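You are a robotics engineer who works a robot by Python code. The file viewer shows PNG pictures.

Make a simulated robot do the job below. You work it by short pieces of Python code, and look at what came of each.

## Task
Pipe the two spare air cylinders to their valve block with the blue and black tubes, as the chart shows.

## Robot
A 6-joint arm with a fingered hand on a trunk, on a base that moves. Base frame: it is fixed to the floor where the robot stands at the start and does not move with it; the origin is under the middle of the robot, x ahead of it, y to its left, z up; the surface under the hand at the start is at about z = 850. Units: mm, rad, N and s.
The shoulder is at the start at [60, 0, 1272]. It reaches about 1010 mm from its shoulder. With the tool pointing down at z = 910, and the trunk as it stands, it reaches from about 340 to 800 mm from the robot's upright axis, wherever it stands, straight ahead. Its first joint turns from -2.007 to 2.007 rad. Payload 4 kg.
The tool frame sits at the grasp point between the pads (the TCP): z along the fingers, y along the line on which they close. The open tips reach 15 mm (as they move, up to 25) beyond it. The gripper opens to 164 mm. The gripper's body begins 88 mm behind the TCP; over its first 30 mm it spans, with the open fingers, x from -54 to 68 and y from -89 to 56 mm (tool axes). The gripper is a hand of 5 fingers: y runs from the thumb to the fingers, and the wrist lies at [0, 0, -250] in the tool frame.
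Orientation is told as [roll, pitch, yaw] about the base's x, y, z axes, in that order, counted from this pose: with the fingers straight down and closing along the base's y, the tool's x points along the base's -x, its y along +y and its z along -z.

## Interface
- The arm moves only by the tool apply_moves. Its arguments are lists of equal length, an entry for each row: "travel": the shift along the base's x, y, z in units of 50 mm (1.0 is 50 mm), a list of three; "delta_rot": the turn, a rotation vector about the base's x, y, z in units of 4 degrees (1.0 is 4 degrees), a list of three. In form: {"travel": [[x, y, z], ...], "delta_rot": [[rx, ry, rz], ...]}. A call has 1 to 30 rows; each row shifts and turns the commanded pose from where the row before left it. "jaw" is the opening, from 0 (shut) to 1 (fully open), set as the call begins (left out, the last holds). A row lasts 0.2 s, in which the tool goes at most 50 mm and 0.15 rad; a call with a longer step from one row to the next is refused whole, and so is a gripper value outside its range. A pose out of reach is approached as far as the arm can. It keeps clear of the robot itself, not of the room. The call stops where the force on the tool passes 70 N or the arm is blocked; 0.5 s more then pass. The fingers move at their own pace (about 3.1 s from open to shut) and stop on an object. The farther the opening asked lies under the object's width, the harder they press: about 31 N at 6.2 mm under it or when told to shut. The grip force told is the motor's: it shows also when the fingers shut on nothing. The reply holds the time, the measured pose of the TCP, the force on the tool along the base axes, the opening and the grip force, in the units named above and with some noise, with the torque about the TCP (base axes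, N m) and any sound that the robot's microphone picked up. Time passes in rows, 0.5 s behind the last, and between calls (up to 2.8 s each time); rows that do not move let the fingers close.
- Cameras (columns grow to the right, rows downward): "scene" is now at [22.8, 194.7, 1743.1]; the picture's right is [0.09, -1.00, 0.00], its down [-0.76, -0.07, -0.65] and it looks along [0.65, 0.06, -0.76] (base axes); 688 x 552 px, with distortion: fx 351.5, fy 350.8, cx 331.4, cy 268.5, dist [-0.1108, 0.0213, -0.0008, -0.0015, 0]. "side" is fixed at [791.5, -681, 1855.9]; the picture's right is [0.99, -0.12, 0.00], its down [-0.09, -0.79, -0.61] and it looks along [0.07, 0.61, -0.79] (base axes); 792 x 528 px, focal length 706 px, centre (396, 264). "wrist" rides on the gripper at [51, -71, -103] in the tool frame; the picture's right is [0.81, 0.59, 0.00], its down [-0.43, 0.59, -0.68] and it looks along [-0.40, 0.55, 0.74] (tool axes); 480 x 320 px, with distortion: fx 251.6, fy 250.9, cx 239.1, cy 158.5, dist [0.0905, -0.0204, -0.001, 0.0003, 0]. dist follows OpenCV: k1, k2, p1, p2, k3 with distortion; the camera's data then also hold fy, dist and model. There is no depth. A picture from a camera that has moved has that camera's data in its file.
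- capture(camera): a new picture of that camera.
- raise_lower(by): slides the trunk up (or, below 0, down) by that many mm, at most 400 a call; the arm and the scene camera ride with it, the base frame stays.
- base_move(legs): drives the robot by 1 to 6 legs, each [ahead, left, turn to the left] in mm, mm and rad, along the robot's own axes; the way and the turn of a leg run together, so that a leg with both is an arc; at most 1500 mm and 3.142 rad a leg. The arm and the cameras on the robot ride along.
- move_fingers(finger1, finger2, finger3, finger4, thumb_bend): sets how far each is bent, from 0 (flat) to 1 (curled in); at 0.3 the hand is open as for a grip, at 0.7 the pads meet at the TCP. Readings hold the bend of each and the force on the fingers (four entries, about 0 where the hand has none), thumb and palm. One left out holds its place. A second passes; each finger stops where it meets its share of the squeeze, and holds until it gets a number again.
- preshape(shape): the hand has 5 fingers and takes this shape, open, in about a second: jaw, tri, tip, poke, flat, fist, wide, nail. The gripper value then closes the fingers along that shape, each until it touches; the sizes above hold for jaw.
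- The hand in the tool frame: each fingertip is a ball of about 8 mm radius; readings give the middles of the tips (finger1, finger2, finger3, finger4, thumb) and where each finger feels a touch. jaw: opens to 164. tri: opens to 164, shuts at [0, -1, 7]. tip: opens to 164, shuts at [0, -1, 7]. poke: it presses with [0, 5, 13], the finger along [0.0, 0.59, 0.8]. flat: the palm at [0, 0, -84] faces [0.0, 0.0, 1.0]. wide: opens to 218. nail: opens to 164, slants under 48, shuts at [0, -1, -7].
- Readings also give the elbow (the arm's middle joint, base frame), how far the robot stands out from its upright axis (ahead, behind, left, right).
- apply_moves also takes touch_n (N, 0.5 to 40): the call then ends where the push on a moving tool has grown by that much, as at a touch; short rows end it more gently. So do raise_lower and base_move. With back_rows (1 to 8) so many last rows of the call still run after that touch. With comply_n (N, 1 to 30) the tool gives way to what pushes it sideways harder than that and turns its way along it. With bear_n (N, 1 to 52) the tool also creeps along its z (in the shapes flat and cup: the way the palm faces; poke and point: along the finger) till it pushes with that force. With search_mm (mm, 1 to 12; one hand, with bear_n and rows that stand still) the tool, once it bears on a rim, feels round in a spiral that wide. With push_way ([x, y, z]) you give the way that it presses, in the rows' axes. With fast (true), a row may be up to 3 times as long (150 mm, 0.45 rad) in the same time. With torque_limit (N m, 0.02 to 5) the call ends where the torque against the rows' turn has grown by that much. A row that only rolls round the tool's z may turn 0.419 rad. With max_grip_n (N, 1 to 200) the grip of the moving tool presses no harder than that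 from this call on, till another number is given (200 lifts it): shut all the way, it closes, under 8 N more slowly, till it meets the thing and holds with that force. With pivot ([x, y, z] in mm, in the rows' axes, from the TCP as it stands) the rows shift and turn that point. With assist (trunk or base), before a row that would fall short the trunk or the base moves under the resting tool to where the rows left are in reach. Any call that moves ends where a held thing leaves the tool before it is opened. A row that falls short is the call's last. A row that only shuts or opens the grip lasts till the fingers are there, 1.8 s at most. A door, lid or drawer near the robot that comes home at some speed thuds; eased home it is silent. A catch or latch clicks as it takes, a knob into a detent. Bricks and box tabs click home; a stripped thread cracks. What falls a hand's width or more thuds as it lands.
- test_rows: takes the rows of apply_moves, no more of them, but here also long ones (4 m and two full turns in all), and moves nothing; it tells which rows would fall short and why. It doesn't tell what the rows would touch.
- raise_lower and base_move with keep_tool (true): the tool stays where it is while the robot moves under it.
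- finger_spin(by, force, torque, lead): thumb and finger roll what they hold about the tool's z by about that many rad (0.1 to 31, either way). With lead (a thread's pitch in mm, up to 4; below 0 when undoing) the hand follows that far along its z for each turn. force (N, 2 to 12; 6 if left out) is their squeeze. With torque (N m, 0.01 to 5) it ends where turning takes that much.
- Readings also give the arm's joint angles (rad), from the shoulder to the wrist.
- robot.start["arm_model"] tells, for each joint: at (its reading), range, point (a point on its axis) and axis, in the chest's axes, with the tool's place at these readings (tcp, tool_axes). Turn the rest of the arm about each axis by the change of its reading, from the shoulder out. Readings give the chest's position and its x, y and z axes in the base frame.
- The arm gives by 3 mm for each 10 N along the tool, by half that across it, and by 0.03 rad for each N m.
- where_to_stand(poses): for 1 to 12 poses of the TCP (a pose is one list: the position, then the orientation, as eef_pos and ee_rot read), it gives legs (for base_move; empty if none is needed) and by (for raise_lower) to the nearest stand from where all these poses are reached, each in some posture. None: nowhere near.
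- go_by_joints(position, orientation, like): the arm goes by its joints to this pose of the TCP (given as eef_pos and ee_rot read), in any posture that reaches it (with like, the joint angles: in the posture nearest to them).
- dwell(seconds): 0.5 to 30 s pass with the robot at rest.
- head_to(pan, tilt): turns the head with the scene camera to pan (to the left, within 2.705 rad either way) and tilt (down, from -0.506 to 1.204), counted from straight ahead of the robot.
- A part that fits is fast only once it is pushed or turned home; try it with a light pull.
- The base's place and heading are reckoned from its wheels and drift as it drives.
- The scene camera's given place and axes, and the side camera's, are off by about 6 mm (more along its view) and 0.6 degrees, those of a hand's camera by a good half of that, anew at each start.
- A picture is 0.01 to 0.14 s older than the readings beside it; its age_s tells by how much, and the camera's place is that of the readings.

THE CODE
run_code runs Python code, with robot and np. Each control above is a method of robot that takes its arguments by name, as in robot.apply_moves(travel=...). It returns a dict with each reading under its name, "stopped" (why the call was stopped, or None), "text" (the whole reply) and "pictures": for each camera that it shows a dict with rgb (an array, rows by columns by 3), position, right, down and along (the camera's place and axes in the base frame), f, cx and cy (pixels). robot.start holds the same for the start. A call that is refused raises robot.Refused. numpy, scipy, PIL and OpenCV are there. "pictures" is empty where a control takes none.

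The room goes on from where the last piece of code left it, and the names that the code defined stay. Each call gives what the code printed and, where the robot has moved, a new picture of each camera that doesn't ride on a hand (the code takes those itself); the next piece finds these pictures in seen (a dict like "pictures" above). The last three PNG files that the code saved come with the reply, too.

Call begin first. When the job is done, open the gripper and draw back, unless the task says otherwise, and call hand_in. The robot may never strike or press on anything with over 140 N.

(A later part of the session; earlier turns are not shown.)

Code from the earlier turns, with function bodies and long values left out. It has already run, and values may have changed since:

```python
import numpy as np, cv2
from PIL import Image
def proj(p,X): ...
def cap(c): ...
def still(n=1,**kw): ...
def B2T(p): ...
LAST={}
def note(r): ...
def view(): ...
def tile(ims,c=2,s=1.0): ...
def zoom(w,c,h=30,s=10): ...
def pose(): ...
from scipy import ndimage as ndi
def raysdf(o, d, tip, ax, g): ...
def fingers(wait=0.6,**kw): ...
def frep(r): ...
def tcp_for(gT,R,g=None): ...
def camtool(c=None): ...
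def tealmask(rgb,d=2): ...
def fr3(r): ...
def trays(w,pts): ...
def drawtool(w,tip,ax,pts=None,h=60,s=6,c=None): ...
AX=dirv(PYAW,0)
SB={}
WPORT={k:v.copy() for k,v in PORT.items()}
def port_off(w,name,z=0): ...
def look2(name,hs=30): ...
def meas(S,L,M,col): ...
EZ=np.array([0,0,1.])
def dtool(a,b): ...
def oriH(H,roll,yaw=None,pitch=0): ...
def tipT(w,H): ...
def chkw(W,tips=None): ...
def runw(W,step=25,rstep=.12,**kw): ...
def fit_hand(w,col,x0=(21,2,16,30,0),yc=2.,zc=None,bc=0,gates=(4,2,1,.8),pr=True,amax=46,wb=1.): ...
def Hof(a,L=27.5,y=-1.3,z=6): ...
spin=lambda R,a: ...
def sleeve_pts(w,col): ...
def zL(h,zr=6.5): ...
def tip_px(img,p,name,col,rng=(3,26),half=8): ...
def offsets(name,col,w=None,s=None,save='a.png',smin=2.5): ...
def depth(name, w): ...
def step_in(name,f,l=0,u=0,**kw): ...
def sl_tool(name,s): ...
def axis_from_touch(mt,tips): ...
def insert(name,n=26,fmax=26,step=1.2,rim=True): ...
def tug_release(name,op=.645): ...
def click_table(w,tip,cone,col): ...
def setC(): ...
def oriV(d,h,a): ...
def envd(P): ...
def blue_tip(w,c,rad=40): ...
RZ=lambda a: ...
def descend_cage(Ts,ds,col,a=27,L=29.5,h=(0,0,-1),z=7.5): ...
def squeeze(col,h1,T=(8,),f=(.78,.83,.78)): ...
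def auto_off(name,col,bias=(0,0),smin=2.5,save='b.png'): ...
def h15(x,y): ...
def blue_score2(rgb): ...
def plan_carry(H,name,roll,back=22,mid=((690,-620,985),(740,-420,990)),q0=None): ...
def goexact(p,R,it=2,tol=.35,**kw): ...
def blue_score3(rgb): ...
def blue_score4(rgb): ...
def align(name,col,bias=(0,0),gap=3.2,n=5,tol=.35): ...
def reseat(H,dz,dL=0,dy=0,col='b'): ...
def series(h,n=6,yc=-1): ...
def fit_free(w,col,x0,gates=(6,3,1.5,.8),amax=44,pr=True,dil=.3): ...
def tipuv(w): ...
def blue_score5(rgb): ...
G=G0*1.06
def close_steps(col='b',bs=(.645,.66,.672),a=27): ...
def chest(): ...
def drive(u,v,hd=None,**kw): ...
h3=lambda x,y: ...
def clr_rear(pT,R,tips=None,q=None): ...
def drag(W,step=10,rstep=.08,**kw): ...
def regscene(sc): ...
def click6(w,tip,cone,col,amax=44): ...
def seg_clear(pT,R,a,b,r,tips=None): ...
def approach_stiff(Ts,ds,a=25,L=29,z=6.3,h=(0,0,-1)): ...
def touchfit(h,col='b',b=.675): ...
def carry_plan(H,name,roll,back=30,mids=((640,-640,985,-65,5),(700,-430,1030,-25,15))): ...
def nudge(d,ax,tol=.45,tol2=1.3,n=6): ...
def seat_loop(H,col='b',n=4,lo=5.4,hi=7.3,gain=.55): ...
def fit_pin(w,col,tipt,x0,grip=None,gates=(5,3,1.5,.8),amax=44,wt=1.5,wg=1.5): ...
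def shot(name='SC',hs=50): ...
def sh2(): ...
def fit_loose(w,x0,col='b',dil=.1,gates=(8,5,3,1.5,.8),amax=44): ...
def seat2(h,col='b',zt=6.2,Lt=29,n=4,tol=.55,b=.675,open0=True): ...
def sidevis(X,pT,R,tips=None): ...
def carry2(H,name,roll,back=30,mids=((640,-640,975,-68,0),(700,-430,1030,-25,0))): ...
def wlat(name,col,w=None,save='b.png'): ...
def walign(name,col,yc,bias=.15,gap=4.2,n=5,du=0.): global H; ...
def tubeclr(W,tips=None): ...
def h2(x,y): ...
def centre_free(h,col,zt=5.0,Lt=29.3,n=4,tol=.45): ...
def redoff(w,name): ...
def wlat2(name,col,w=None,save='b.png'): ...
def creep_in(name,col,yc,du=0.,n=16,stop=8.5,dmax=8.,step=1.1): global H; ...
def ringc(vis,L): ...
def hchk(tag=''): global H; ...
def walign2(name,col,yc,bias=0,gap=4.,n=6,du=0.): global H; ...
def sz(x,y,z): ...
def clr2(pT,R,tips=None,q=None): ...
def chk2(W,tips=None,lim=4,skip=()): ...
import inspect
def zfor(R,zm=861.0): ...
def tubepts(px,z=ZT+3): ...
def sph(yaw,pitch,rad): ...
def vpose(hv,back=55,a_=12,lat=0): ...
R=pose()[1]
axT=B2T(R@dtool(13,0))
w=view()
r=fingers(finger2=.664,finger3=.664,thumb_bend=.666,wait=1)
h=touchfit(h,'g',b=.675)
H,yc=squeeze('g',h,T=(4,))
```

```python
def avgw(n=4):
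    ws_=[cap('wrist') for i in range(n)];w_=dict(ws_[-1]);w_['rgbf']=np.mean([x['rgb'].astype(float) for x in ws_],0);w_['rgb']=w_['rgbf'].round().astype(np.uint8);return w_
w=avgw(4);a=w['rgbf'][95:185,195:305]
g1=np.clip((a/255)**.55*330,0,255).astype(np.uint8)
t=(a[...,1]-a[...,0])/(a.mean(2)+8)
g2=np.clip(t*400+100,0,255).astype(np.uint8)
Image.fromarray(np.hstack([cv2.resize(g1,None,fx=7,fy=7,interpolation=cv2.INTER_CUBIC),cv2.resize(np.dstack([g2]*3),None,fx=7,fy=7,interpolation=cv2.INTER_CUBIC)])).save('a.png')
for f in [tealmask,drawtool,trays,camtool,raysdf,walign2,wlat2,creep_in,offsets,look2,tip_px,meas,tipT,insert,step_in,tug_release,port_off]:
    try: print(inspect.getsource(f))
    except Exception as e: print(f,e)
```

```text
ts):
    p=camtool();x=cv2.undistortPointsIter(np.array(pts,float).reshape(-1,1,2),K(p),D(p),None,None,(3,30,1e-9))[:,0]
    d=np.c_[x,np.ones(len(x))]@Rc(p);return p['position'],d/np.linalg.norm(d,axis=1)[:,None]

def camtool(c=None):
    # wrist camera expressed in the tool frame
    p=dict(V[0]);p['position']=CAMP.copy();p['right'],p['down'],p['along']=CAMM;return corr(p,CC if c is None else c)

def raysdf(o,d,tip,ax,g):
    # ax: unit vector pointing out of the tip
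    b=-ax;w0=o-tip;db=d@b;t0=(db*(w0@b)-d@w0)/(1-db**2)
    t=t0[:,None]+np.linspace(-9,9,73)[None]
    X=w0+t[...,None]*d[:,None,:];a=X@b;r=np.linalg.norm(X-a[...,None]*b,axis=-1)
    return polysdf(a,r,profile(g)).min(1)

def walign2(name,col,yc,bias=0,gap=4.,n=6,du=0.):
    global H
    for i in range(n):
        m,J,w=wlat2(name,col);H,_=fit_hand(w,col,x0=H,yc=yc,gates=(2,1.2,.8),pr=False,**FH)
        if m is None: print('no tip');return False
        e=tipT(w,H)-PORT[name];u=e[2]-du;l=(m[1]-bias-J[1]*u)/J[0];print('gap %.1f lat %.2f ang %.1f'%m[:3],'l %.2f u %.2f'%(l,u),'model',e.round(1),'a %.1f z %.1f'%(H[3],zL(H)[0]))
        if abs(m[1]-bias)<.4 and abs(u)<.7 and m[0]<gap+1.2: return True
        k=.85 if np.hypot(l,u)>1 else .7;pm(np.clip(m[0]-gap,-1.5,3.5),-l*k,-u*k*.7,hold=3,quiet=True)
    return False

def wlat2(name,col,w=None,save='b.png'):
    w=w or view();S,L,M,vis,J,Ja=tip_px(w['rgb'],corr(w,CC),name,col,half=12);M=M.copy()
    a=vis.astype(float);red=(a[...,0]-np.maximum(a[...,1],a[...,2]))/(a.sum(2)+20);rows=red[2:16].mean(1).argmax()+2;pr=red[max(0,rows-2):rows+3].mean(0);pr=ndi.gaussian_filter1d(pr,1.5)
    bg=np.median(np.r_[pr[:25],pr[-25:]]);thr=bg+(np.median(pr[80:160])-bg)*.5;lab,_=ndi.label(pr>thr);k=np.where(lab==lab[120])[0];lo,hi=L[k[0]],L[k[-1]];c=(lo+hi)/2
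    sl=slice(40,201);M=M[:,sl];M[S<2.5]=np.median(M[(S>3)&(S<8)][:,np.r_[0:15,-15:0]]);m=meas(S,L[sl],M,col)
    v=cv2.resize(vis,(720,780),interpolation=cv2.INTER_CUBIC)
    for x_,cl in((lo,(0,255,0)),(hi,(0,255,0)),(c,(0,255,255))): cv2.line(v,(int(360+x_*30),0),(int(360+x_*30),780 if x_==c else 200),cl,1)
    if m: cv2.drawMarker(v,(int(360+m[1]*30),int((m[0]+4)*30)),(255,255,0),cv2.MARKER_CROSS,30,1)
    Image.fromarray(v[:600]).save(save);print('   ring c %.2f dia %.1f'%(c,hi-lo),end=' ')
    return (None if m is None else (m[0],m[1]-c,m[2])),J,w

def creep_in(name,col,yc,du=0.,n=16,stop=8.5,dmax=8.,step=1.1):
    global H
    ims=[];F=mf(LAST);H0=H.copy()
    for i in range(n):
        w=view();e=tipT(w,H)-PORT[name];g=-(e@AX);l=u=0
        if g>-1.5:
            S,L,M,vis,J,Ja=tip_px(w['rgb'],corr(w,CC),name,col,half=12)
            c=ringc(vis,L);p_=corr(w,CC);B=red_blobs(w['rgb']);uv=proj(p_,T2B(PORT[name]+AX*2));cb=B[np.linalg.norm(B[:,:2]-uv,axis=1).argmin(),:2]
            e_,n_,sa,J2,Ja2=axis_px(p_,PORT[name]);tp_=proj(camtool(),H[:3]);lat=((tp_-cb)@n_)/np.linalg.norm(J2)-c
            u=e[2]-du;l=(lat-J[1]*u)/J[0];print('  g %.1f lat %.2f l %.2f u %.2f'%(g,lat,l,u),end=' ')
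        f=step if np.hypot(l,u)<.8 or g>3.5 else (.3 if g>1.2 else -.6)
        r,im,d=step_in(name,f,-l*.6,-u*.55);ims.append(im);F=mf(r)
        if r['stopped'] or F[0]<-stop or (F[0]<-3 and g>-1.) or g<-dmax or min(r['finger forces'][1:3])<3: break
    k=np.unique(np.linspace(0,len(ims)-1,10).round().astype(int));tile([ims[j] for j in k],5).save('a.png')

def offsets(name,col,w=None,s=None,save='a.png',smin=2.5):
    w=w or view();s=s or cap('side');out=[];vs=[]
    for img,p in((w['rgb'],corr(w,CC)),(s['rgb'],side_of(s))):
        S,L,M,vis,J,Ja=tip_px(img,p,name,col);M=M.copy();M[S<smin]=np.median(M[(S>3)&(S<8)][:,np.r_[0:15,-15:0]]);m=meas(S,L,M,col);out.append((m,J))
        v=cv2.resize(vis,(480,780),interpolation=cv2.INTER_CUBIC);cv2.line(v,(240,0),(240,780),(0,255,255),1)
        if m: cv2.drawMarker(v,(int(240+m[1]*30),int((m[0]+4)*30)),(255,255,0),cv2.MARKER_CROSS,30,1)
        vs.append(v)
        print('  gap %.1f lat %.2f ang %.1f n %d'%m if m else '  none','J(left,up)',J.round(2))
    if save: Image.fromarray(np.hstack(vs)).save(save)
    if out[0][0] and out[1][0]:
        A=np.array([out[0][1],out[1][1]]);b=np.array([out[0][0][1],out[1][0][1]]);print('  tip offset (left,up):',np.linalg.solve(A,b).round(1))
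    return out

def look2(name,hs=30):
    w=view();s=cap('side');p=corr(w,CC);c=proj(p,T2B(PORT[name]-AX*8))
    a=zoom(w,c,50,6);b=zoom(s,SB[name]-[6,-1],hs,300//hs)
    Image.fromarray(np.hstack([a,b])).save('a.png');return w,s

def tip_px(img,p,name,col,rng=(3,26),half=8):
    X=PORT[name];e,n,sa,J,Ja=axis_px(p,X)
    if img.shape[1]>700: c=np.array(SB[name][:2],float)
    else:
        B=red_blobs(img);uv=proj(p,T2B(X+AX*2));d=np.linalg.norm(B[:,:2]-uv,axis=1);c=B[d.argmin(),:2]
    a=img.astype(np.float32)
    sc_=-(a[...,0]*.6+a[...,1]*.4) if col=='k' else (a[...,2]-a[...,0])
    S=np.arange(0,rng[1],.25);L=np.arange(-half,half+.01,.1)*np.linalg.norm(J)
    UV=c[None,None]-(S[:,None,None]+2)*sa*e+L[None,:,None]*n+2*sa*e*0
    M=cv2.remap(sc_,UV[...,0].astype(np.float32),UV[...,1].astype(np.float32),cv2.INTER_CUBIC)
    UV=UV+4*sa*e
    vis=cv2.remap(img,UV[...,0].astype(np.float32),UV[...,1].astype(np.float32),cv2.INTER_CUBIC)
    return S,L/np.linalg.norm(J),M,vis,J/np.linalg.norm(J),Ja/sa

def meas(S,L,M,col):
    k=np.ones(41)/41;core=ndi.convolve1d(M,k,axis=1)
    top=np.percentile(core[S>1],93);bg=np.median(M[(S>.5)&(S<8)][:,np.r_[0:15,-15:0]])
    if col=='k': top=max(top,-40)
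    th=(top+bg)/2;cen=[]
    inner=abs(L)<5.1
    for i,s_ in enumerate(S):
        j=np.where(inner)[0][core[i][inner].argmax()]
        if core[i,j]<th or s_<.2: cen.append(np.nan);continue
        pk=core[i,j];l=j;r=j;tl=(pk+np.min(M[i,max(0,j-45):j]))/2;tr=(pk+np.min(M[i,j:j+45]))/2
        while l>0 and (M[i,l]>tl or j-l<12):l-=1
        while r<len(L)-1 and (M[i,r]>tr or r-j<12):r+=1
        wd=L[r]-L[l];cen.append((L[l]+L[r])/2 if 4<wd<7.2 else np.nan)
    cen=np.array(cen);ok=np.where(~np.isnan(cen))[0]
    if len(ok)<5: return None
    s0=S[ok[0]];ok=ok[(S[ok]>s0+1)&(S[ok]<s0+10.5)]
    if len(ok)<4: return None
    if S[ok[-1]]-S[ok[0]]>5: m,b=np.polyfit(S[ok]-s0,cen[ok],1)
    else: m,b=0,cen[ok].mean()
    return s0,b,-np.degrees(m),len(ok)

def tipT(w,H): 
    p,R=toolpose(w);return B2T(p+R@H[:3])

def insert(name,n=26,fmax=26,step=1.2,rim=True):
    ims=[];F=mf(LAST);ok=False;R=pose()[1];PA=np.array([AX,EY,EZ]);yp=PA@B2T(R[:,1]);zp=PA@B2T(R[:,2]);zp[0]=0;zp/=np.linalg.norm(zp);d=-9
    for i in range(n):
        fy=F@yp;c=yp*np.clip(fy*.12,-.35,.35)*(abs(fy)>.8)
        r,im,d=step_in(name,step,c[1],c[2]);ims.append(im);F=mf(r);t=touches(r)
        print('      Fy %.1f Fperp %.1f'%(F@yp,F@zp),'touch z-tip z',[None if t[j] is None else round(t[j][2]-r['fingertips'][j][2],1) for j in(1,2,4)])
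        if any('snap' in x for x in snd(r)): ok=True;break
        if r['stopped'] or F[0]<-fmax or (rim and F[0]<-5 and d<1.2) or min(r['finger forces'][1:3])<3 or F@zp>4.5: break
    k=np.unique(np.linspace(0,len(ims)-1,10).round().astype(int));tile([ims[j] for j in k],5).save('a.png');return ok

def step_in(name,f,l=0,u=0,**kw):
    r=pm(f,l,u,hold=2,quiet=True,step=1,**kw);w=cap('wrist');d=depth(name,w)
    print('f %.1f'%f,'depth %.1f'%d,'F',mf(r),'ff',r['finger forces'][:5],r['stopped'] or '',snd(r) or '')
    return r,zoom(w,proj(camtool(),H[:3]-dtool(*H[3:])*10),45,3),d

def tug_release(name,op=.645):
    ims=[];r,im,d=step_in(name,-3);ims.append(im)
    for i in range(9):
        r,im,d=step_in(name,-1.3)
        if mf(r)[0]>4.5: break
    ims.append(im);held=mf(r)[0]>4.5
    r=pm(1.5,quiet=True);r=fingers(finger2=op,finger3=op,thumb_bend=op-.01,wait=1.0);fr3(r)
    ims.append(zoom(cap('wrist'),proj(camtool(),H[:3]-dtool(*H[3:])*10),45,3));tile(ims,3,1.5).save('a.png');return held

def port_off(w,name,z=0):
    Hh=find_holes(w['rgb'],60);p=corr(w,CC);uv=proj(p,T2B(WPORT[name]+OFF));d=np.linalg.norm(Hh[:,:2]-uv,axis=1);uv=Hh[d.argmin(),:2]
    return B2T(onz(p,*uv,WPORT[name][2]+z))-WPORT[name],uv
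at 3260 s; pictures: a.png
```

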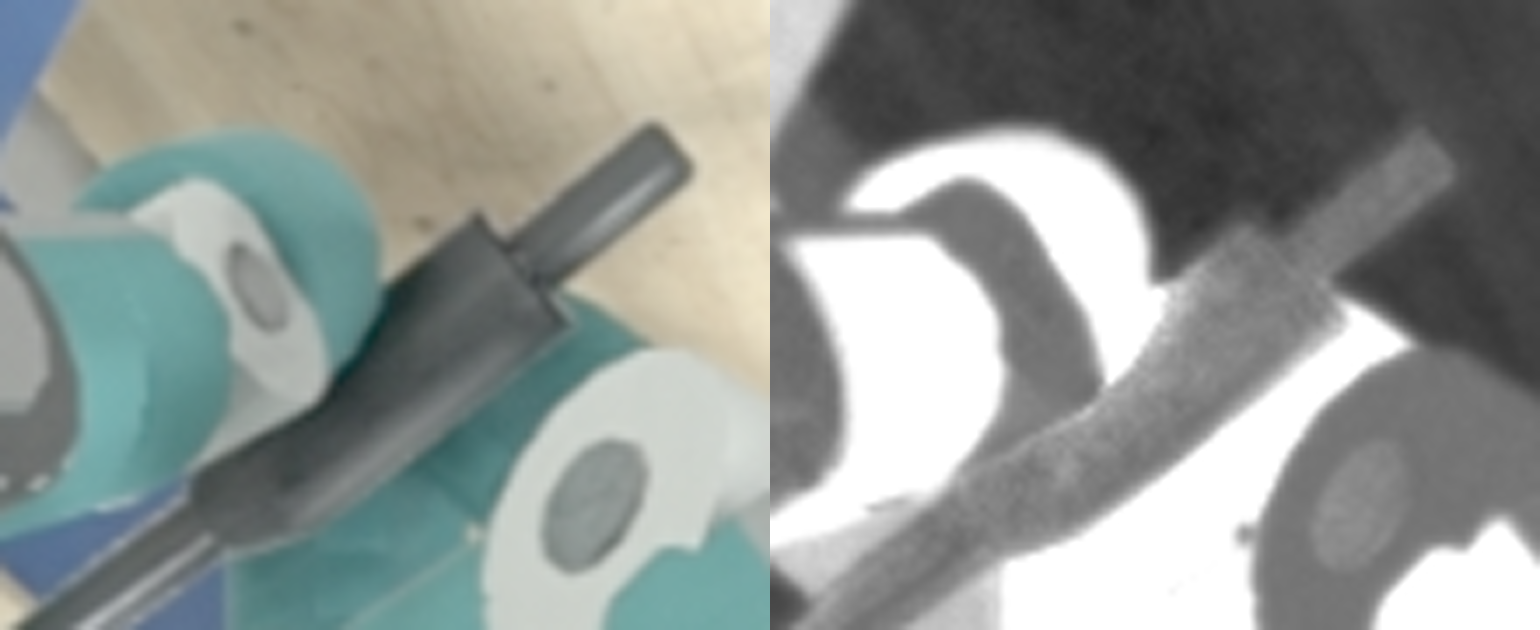

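```python
_spg=sleeve_pts
def sleeve_pts(w,col):
    if col!='n': return _spg(w,col)
    pg_=_spg(w,'g');a=w.get('rgbf',w['rgb']).astype(np.float32)
    t=ndi.gaussian_filter((a[...,1]-a[...,0]),.5);loc=ndi.maximum_filter(t,7);s=t-np.maximum(.5*(loc+2.5),9)
    up=cv2.resize(s,None,fx=4,fy=4,interpolation=cv2.INTER_CUBIC)
    cs,_=cv2.findContours((up>0).astype(np.uint8),cv2.RETR_LIST,cv2.CHAIN_APPROX_NONE)
    pt=(np.vstack([c[:,0] for c in cs if len(c)>100])[::3]+.5)/4-.5
    ct=camtool();A0=proj(ct,H[:3]);A1=proj(ct,H[:3]-dtool(*H[3:])*45);e=(A1-A0)/np.linalg.norm(A1-A0);n=np.array([e[1],-e[0]]);n*=np.sign(n[1]);k=np.linalg.norm(A1-A0)/45
    sa=lambda P:((P-A0)@e/k,(P-A0)@n/k)
    s1,l1=sa(pg_);s2,l2=sa(pt)
    return np.vstack([pg_[(s1<15)&~((s1>2)&(s1<12)&(abs(l1)<2.0))|((l1<-3.5)&(s1<30))],pt[(l2>2.5)&(l2<9)&(s2>17)&(s2<43)]])
COL='n'
w=avgw(3)
for i in range(2): H,im=fit_hand(w,'n',x0=H,yc=yc,gates=(3,2,1.2,.8),wb=.4)
print(zL(H));Image.fromarray(im).save('b.png')
p,R=pose()
W=[(p+[-8,0,10],R),(p+[-14,2,40],R)]
chkw(W);r=runw(W,step=5);im1=hchk('lift1')
r=fingers(finger4=.50,wait=1.5);im2=hchk('f4');tile([im1,im2],2).save('a.png')
```

```text
in hand: tip [28.9  1.3 12.2] a 18.1 b -0.3 axis at x=0 [0.  1.4 2.7] len 30.4 n 146 dil -0.07
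in hand: tip [28.9  1.2 12.2] a 18.1 b -0.3 axis at x=0 [0.  1.4 2.7] len 30.4 n 146 dil -0.07
(np.float64(2.7260442439398833), np.float64(29.22289642695115))
way {'table': 21, 'panel': 385, 'fit': 405, 'chart': 601, 'wall': 651} ikerr 0.0 margin 0.18 min|q5| 0.35 qend [ 0.41  0.26  0.    2.2   0.61  0.41 -2.7 ]
at [ 471.2 -639.   859.3] F [ 0.7  0.5 -0.7] err [-1.3  0.2  0.6] rot 0.18deg q [ 0.42  0.26  0.    2.2   0.61  0.42 -2.71] 
lift1 a 17.8 b -0.0 z 2.7 L 29.2 [7.2, 6.2, 0.1, 11.5]
f4 a 17.8 b 0.0 z 2.7 L 29.2 [7.3, 6.2, 0.1, 11.7]
at 3266 s; pictures: scene, side, b.png, a.png
```

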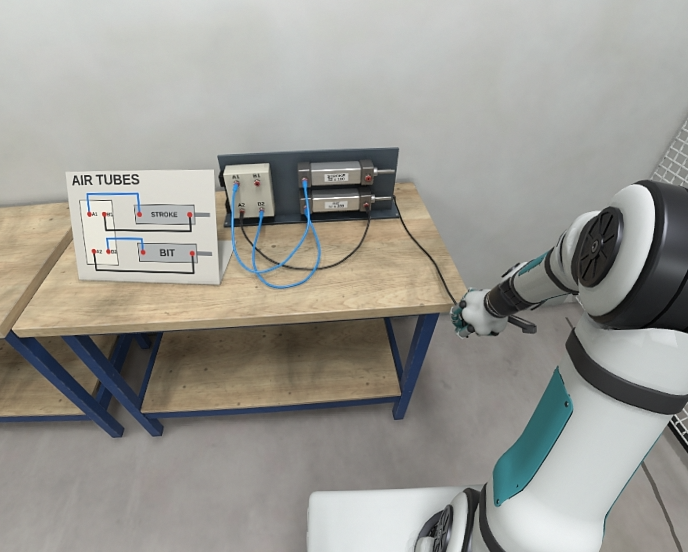

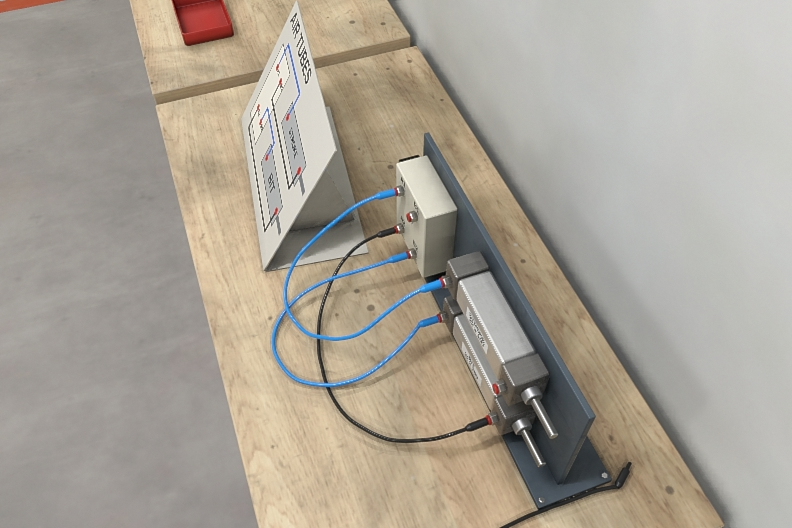

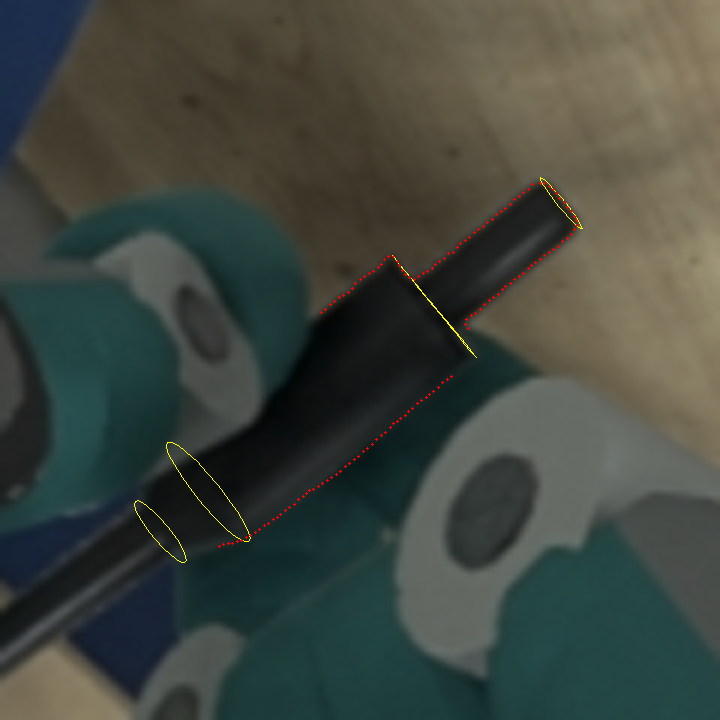

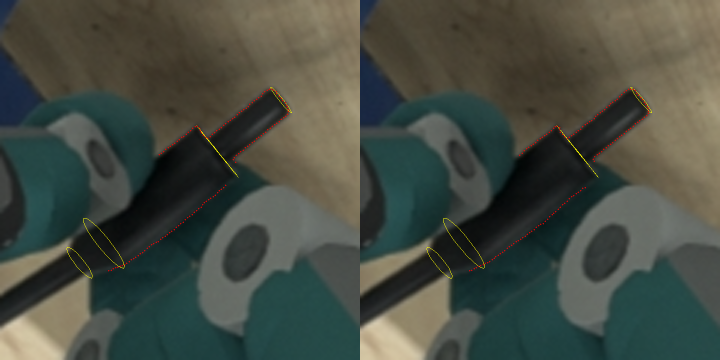

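```python
W=[(np.array([455,-636,890.]),oriH(H,0,yaw=190,pitch=-18)),(np.array([425,-632,930.]),oriH(H,0,yaw=188,pitch=-3)),(np.array([380,-628,965.]),oriH(H,0,yaw=186,pitch=6)),(np.array([335,-620,990.]),oriH(H,0,yaw=185,pitch=10))]
ims=[]
if chkw(W):
    for x in W:
        r=runw([x],step=8,rstep=.04);ims.append(hchk())
        if r['stopped'] or zL(H)[0]<1.5 or H[3]>26: break
    tile(ims,4).save('a.png')
```

```text
way {'table': 42, 'panel': 393, 'fit': 391, 'chart': 600, 'wall': 636} ikerr 0.0 margin -0.07 min|q5| 0.51 qend [ 0.25  0.18  0.    1.94 -0.16  1.48 -1.87]
at 3266 s; pictures: none, as the robot has not moved
```

```python
W=[(np.array([455,-636,885.]),oriH(H,0,yaw=190,pitch=-18)),(np.array([425,-632,915.]),oriH(H,0,yaw=188,pitch=-6)),(np.array([385,-628,930.]),oriH(H,0,yaw=186,pitch=0)),(np.array([345,-618,940.]),oriH(H,0,yaw=183,pitch=2))]
ims=[]
if chkw(W):
    for x in W:
        r=runw([x],step=8,rstep=.04);ims.append(hchk())
        if r['stopped'] or zL(H)[0]<1.5 or H[3]>26: break
    tile(ims,4).save('a.png')
```

```text
way {'table': 41, 'panel': 393, 'fit': 399, 'chart': 600, 'wall': 648} ikerr 0.0 margin 0.16 min|q5| 0.51 qend [ 0.27  0.18  0.    2.04 -0.12  1.25 -1.85]
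at [ 456.7 -636.5  885.7] F [ 1.1  0.2 -0.5] err [ 1.7 -0.5  0.7] rot 0.36deg q [ 0.3   0.32  0.    1.97 -0.    0.86 -2.06] 
 a 20.3 b 0.6 z 2.3 L 28.9 [7.2, 6.0, 0.1, 11.5]
at [ 421.7 -631.1  915.4] F [-0.   0.3  0.1] err [-3.3  0.9  0.4] rot 0.24deg q [ 0.27  0.31  0.    1.91 -0.09  1.11 -1.95] 
 a 20.1 b 0.6 z 2.5 L 29.0 [7.2, 6.0, 0.1, 11.4]
at [ 387.  -628.4  930.3] F [ 0.5  0.1 -0.6] err [ 2.  -0.4  0.3] rot 0.30deg q [ 0.26  0.27  0.    1.94 -0.12  1.22 -1.9 ] 
 a 20.0 b 0.4 z 2.4 L 29.0 [7.1, 6.0, 0.0, 11.3]
at [ 345.2 -616.7  940.4] F [-0.2  0.6 -0.1] err [0.2 1.3 0.4] rot 0.22deg q [ 0.27  0.18  0.    2.04 -0.12  1.25 -1.84] 
 a 19.8 b 0.3 z 2.4 L 29.0 [7.1, 6.0, 0.0, 11.3]
at 3277 s; pictures: scene, side, a.png
```

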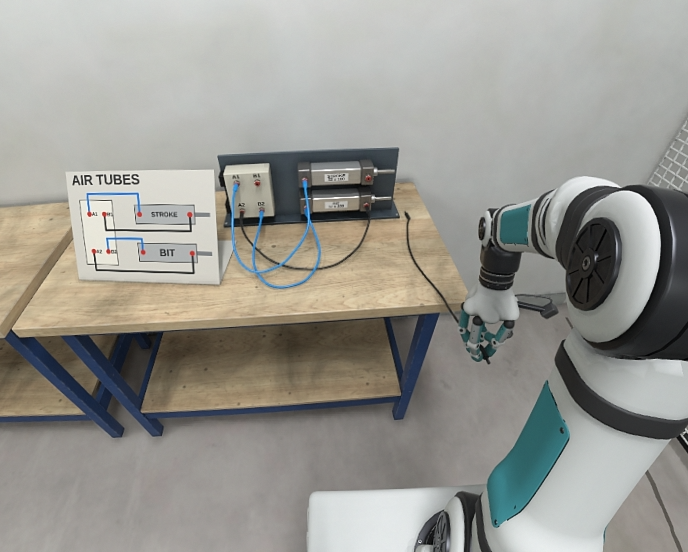

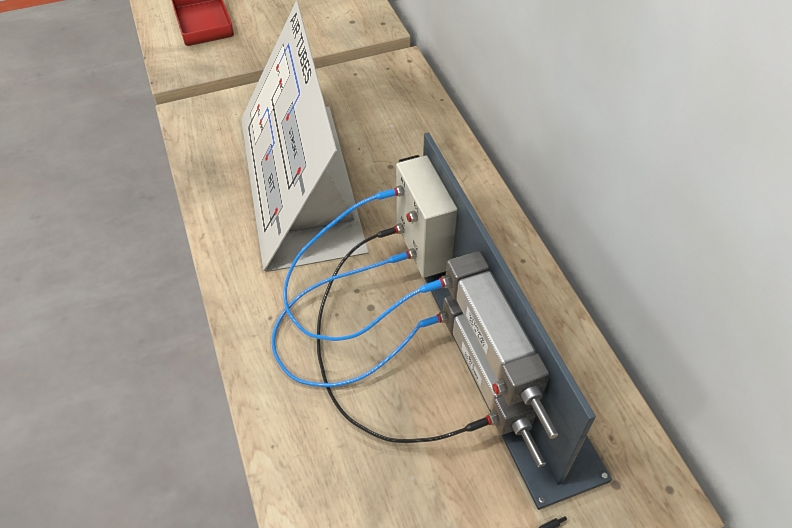

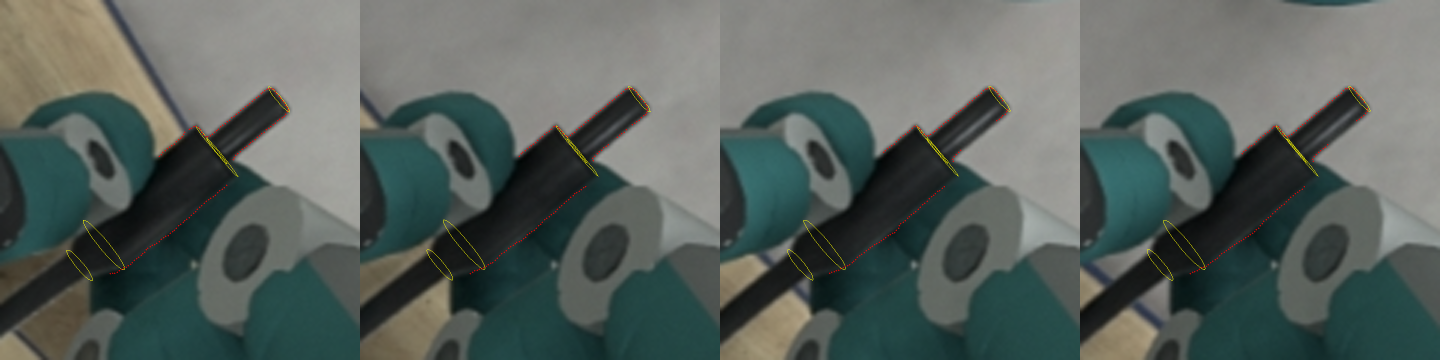

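```python
W=[(np.array([365,-560,965.]),oriH(H,0,yaw=172,pitch=2)),(np.array([400,-490,1000.]),oriH(H,0,yaw=157,pitch=2)),(np.array([440,-420,1035.]),oriH(H,0,yaw=140,pitch=2)),(np.array([475,-360,1060.]),oriH(H,0,yaw=122,pitch=3)),(np.array([500,-320,1075.]),oriH(H,0,yaw=104,pitch=4))]
ims=[]
if chkw(W):
    for x in W:
        r=runw([x],step=10,rstep=.05);ims.append(hchk())
        if r['stopped'] or zL(H)[0]<1.2 or H[3]>27: break
    tile(ims,5,.8).save('a.png')
```

```text
way {'table': 162, 'panel': 343, 'fit': 341, 'chart': 353, 'wall': 597} ikerr 0.0 margin -0.07 min|q5| 1.28 qend [-0.15  0.27  0.    1.59  0.42  1.36 -0.22]
at 3277 s; pictures: none, as the robot has not moved
```

```python
W=[(np.array([365,-560,965.]),oriH(H,0,yaw=172,pitch=-4)),(np.array([400,-490,1000.]),oriH(H,0,yaw=157,pitch=-8)),(np.array([440,-420,1035.]),oriH(H,0,yaw=140,pitch=-8)),(np.array([475,-360,1060.]),oriH(H,0,yaw=122,pitch=-6)),(np.array([500,-320,1075.]),oriH(H,0,yaw=104,pitch=-3))]
ims=[]
if chkw(W):
    for x in W:
        r=runw([x],step=10,rstep=.05);ims.append(hchk())
        if r['stopped'] or zL(H)[0]<1.2 or H[3]>27: break
    tile(ims,5,.8).save('a.png')
```

```text
way {'table': 164, 'panel': 344, 'fit': 341, 'chart': 351, 'wall': 606} ikerr 0.0 margin 0.04 min|q5| 1.25 qend [-0.2   0.25  0.    1.58  0.3   1.34 -0.13]
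at [ 363.3 -560.3  963.8] F [ 0.4  0.1 -0.3] err [-1.7 -0.3 -1.2] rot 0.14deg q [ 0.17  0.11  0.    2.04 -0.02  1.26 -1.61] 
 a 19.9 b 0.4 z 2.3 L 29.0 [7.2, 6.0, 0.1, 11.1]
at [ 401.5 -491.8  999.1] F [-1.2 -0.2  0.4] err [ 1.5 -1.8 -0.9] rot 0.30deg q [ 0.04  0.1   0.    1.96  0.07  1.29 -1.25] 
 a 18.9 b -0.0 z 2.3 L 29.0 [6.9, 5.9, 0.0, 11.0]
at [ 440.  -419.9 1034.6] F [-0.5 -0.2  0.5] err [-0.   0.1 -0.4] rot 0.27deg q [-0.09  0.14  0.    1.81  0.14  1.34 -0.85] 
 a 18.6 b -0.6 z 1.9 L 28.9 [7.0, 6.0, 0.0, 10.8]
at [ 474.7 -359.5 1061.7] F [ 0.1 -0.1  0.6] err [-0.3  0.5  1.7] rot 0.37deg q [-0.16  0.21  0.    1.66  0.23  1.37 -0.47] 
 a 19.5 b -0.3 z 1.9 L 29.0 [6.9, 6.0, 0.0, 10.7]
at [ 500.2 -319.1 1075.8] F [0.5 0.3 0.7] err [0.2 0.9 0.8] rot 0.19deg q [-0.2   0.25  0.    1.58  0.3   1.34 -0.13] 
 a 19.6 b -0.5 z 1.8 L 28.9 [6.9, 6.0, 0.0, 10.7]
at 3293 s; pictures: scene, side, a.png
```

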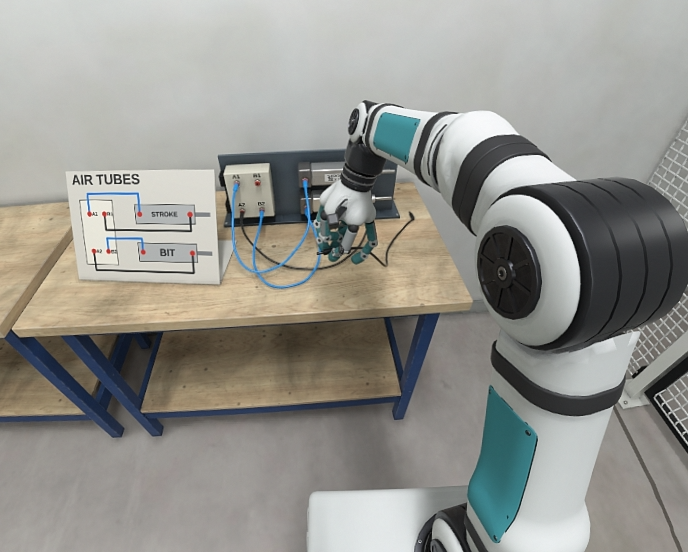

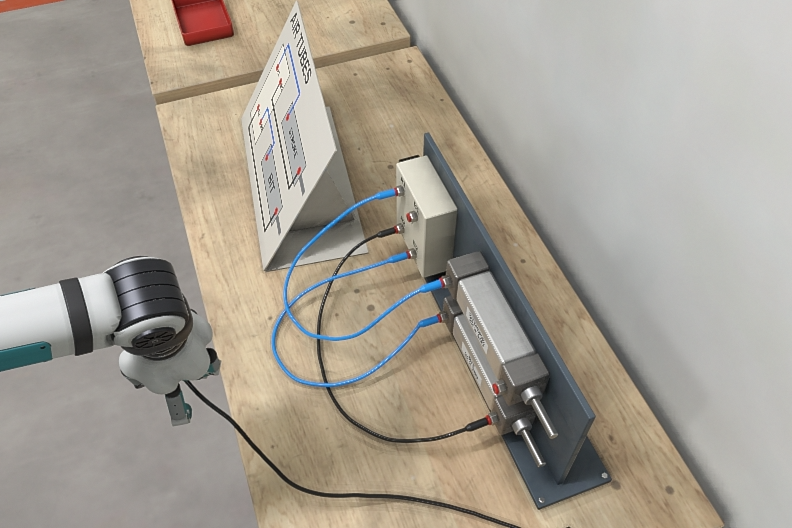

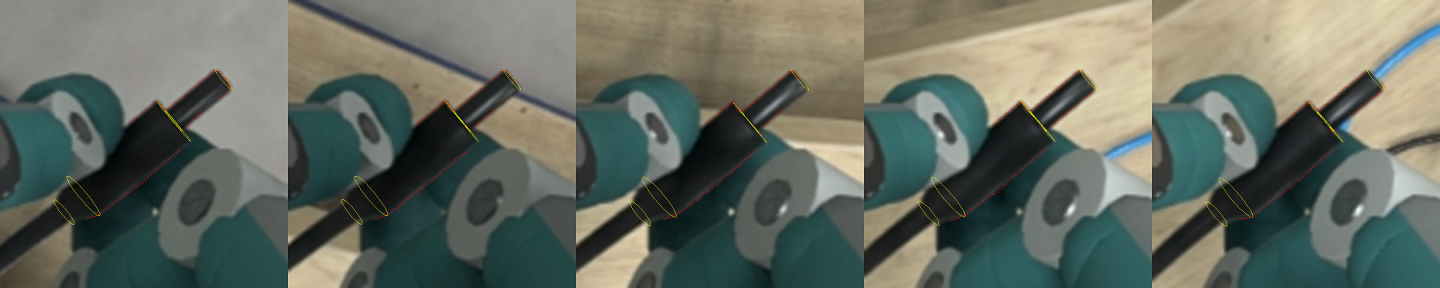

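```python
r=drive(135,-275,0)
ims=[hchk('drive')]
sc=cap('scene');o=regscene(sc);print(pose()[0],o)
if 'B1' in o: OFF=np.array([o['B1'][0]-3,o['B1'][1]-3,0]);PORT={k:WPORT[k]+OFF for k in WPORT};SK=[PORT['B1']]
ROLL=25
Rp=oriH(H,ROLL);pe=tcp_for(PORT['B1']-AX*28+EZ*3,Rp,H[:3]);print(pe)
W=[(np.array([705,-135,1072.]),oriH(H,6,yaw=75,pitch=-3)),(np.array([730,-145,1062.]),oriH(H,14,yaw=48,pitch=-2)),(np.array([765,-135,1048.]),oriH(H,21,yaw=22,pitch=0)),(pe,Rp)]
print(chkw(W))
```

```text
chest [ 129. -271. 1049.] hd -0.6 
drive a 19.2 b -0.0 z 2.0 L 28.9 [6.9, 5.8, 0.1, 10.8]
[ 687.27 -102.3  1075.1 ] {}
[ 811.69 -116.52 1024.42]
way {'table': 151, 'panel': 49, 'fit': 60, 'chart': 56, 'wall': 349} ikerr 0.0 margin 0.08 min|q5| 0.84 qend [-0.11  0.36  0.    1.62  0.53  0.84  1.41]
True
at 3296 s; pictures: scene, side
```

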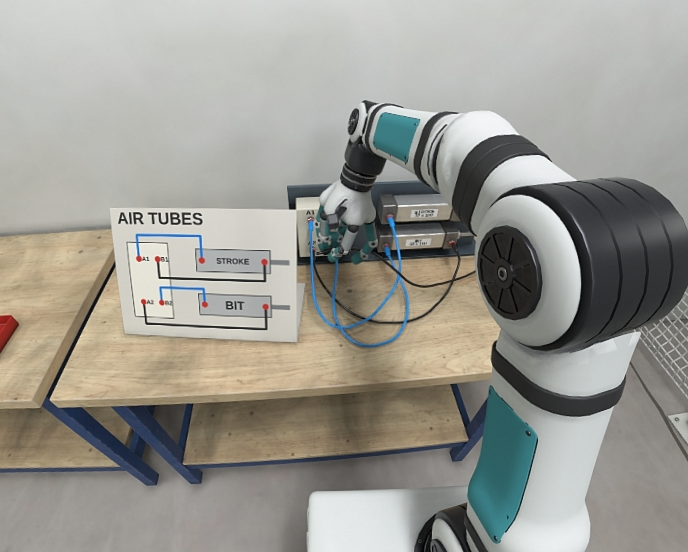

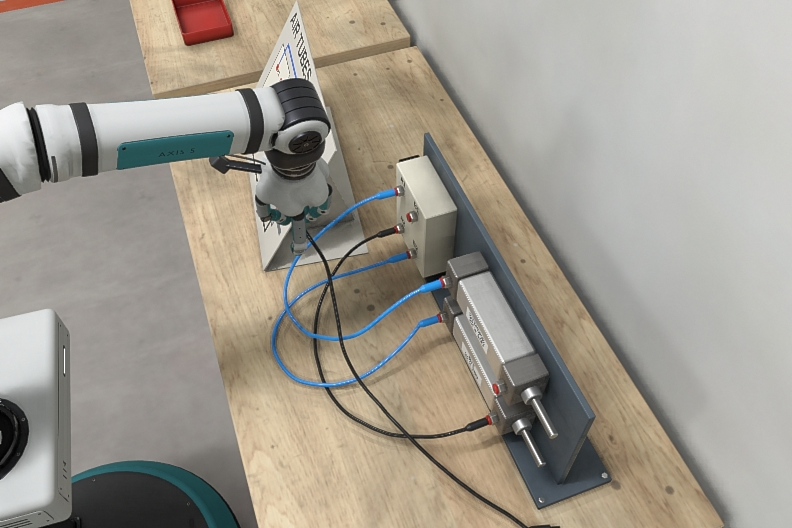

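```python
ims=[]
for x in W:
    r=runw([x],step=12,rstep=.06);ims.append(hchk())
    if r['stopped'] or zL(H)[0]<0.5 or H[3]>29: break
tile(ims,4).save('c.png')
w=view();o=redoff(w,'B1');print(port_off(w,'B1'),SB)
Image.fromarray(cv2.resize(w['rgb'],None,fx=2,fy=2,interpolation=cv2.INTER_CUBIC)).save('b.png')
```

```text
at [ 704.2 -136.5 1072.7] F [ 0.2 -0.1 -0.4] err [-0.8 -1.5  0.7] rot 0.24deg q [-0.13  0.24  0.    1.59  0.31  1.3   0.32] 
 a 20.0 b -0.4 z 1.7 L 28.9 [6.9, 5.8, 0.0, 10.7]
at [ 729.1 -144.  1063.4] F [ 0.  -0.4 -0.2] err [-0.9  1.   1.4] rot 0.32deg q [-0.08  0.29  0.    1.58  0.41  1.25  0.72] 
 a 20.2 b -0.8 z 1.7 L 28.9 [6.8, 6.0, 0.0, 10.5]
at [ 766.7 -135.9 1047.6] F [ 0.2  0.5 -0.9] err [ 1.7 -0.9 -0.4] rot 0.21deg q [-0.06  0.3   0.    1.63  0.51  1.04  1.08] 
 a 22.8 b -0.1 z 1.4 L 28.9 [6.6, 5.9, 0.1, 10.6]
at [ 810.7 -115.4 1022.4] F [ 0.2  0.9 -0.2] err [-1.   1.1 -2.1] rot 0.34deg q [-0.11  0.36  0.    1.63  0.54  0.83  1.41] STOP stopped in row 6: the held thing left the tool; the commanded pose is now the measured one
 a 32.8 b -0.2 z 4.2 L 45.3 [0.0, 0.1, 0.1, 0.2]
B1 redoff [-26.8   0.9   0. ] px 12.7 [332.2  84.4 286. ]
(array([-22.48,   0.92,   0.  ]), array([336.17,  81.36])) {'A1': array([395.14, 191.23]), 'B1': array([408.33, 216.85]), 'A2': array([395.7 , 229.64]), 'B2': array([407.6 , 253.92]), 'SC': array([441.24, 281.88]), 'BC': array([438.54, 317.36]), 'SR': array([495.33, 388.18]), 'BR': array([488.11, 419.6 ])}
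at 3311 s; pictures: scene, side, c.png, b.png
```

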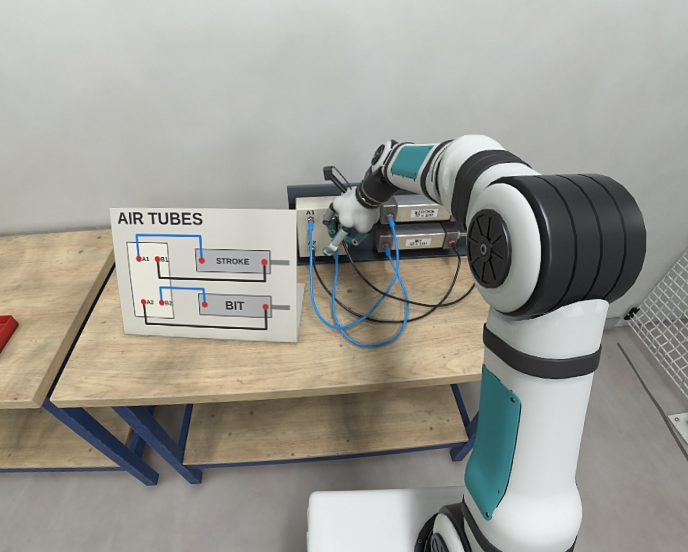

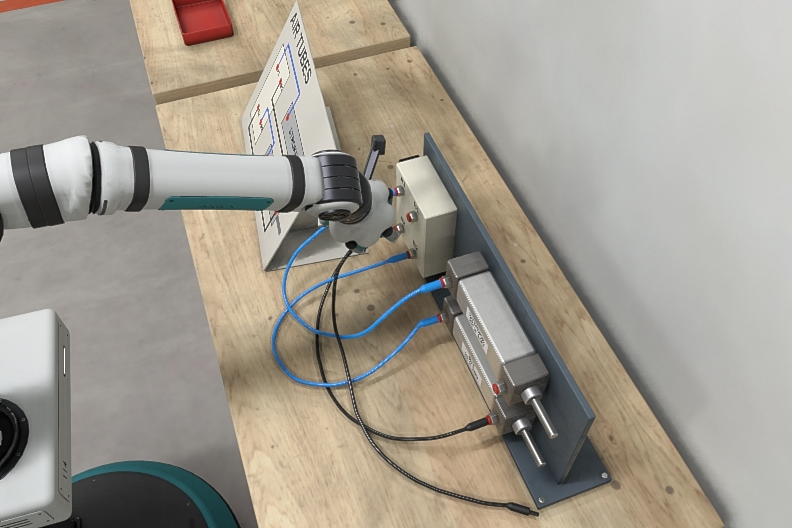

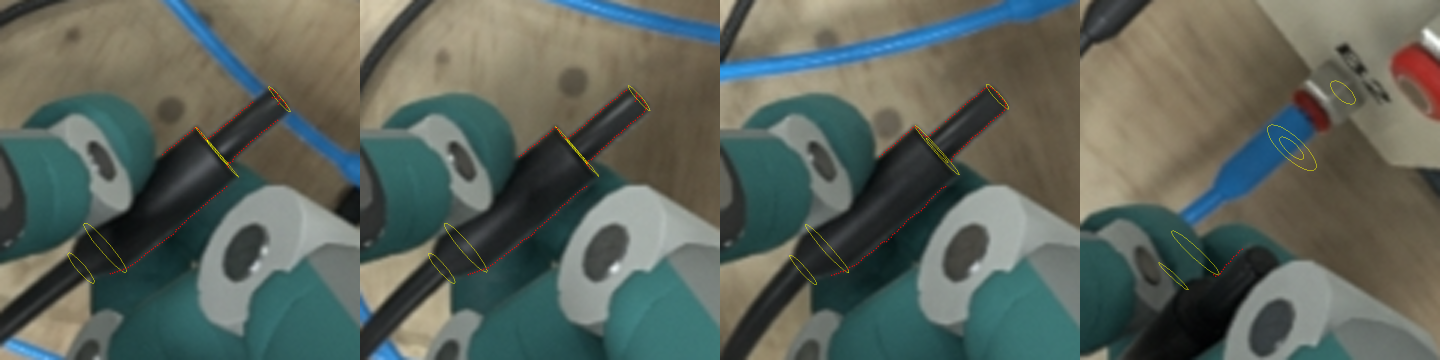

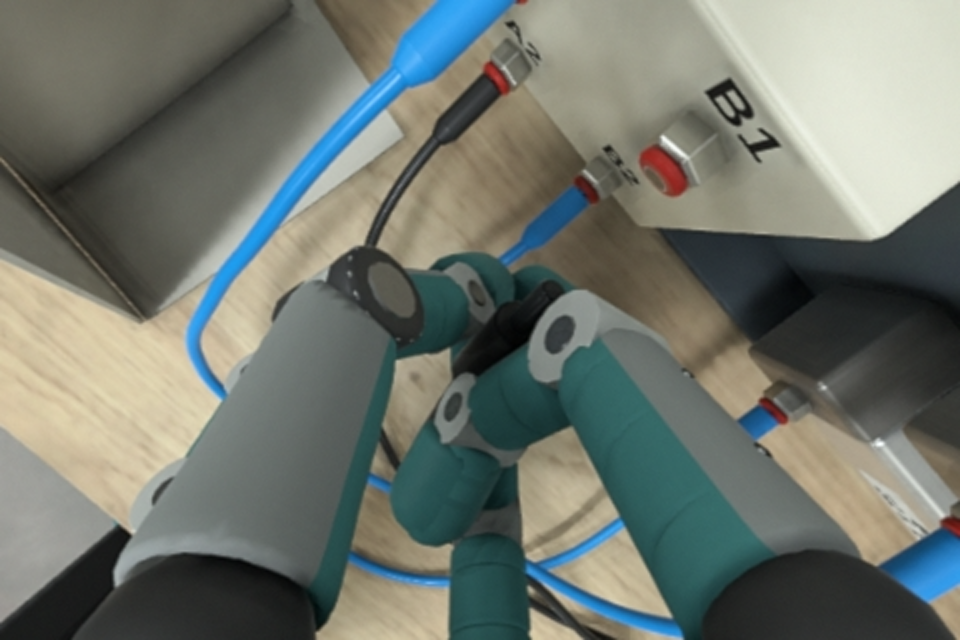

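```python
frep(LAST)
Hc=Hof(20,29,0,3)
OFF=np.array([-24.,0.9,0]);PORT={k:WPORT[k]+OFF for k in WPORT};SK=[PORT['B1']]
W=[(np.array([775,-130,1042.]),oriH(Hc,15,yaw=20,pitch=-6)),(np.array([735,-150,1060.]),oriH(Hc,8,yaw=48,pitch=-10)),(np.array([695,-165,1065.]),oriH(Hc,2,yaw=75,pitch=-12)),(np.array([640,-200,1060.]),oriH(Hc,0,yaw=98,pitch=-14))]
ims=[zoom(cap('wrist'),(250,165),50,3)]
if chkw(W):
    for x in W:
        r=runw([x],step=8,rstep=.05);ims.append(zoom(cap('wrist'),(250,165),50,3))
tile(ims,5).save('a.png')
```

```text
bend [1.0, 0.7, 0.7, 0.5, 0.68] tips [[-20.0, 6.6, -47.1], [7.9, 6.8, 5.2], [-6.6, 8.6, 3.9], [-47.1, -14.9, 6.6], [0.1, -2.3, 1.4]] ff [0.1, 0.0, 0.0, 0.0, 0.2, 0.0] grip 0.2 open 38.7
way {'table': 155, 'panel': 56, 'fit': 72, 'chart': 58, 'wall': 359} ikerr 0.0 margin 0.14 min|q5| 0.90 qend [-0.11  0.06  0.    1.83  0.11  1.26 -0.07]
at [ 775.2 -128.5 1043.7] F [ 0.4  0.4 -1. ] err [0.2 1.5 1.7] rot 0.28deg q [-0.13  0.34  0.    1.54  0.34  1.08  1.26] 
at [ 734.1 -152.6 1058.9] F [-0.4  0.1  0.5] err [-0.9 -2.6 -1.1] rot 0.29deg q [-0.13  0.31  0.    1.53  0.23  1.26  0.83] 
at [ 695.5 -162.4 1066.1] F [1.1 0.2 0. ] err [0.5 2.6 1.1] rot 0.23deg q [-0.15  0.2   0.    1.64  0.15  1.27  0.37] 
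at [ 640.  -200.5 1059.7] F [-0.3  0.6 -0.4] err [-0.  -0.5 -0.3] rot 0.45deg q [-0.11  0.06  0.    1.83  0.11  1.25 -0.08]
at 3321 s; pictures: scene, side, a.png
```

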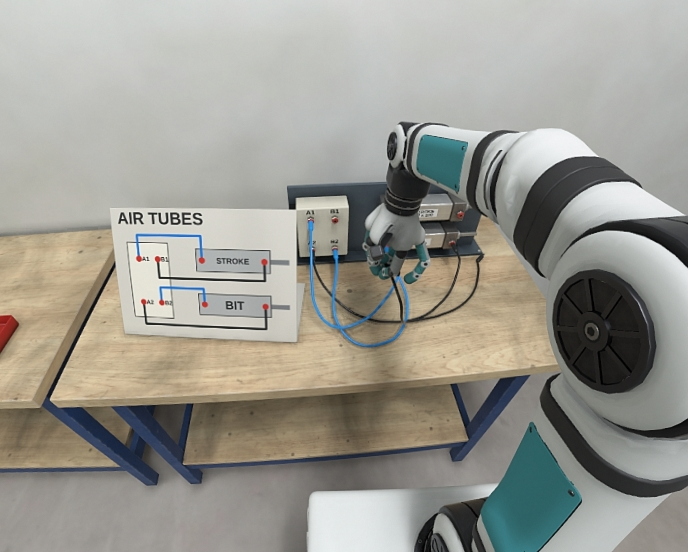

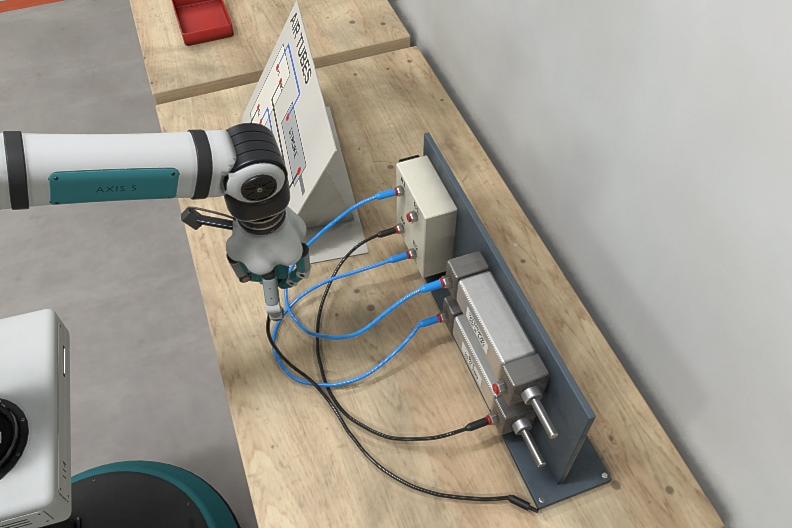

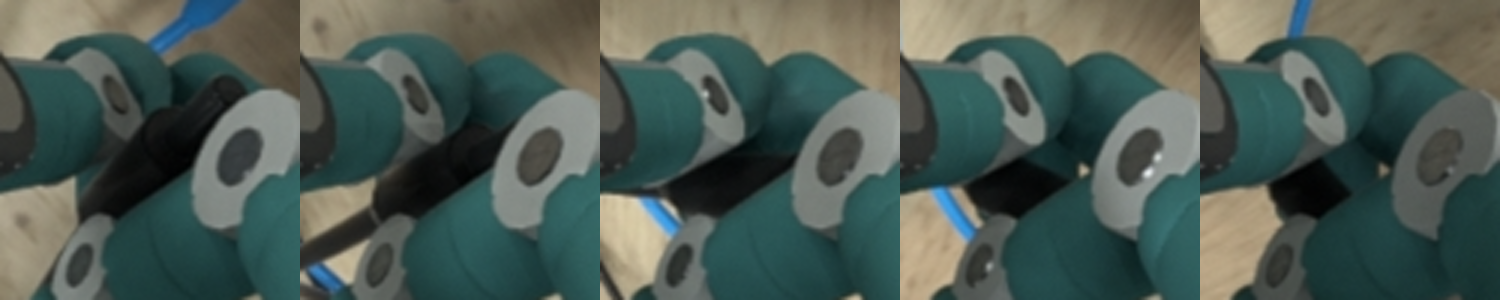

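```python
W=[(np.array([595,-225,1010.]),oriH(Hc,0,yaw=108,pitch=-16)),(np.array([570,-240,950.]),oriH(Hc,0,yaw=113,pitch=-18)),(np.array([562,-245,895.]),oriH(Hc,0,yaw=115,pitch=-20))]
ims=[]
if chkw(W):
    for x in W:
        r=runw([x],step=10,rstep=.05);ims.append(zoom(cap('wrist'),(250,165),50,3))
tile(ims,3).save('a.png')
w=view();Image.fromarray(cv2.resize(w['rgb'],None,fx=2,fy=2,interpolation=cv2.INTER_CUBIC)).save('b.png')
```

```text
way {'table': 29, 'panel': 211, 'fit': 202, 'chart': 180, 'wall': 491} ikerr 0.0 margin 0.19 min|q5| 0.80 qend [-0.08  0.06  0.    2.29 -0.    0.8  -0.36]
at [ 594.9 -224.5 1011.4] F [ 0.4 -0.3  0.1] err [-0.1  0.5  1.4] rot 0.25deg q [-0.09 -0.02  0.    2.04  0.07  1.14 -0.26] 
at [ 568.2 -240.5  948.3] F [-0.1  1.  -0.2] err [-1.8 -0.5 -1.7] rot 0.20deg q [-0.07 -0.01  0.    2.21  0.04  0.96 -0.36] 
at [ 563.4 -242.7  892.7] F [ 0.2  0.4 -0.1] err [ 1.4  2.3 -2.3] rot 0.29deg q [-0.09  0.06  0.    2.29  0.01  0.79 -0.36] 
   >> heard: thud, thud
at 3328 s; pictures: scene, side, a.png, b.png
```

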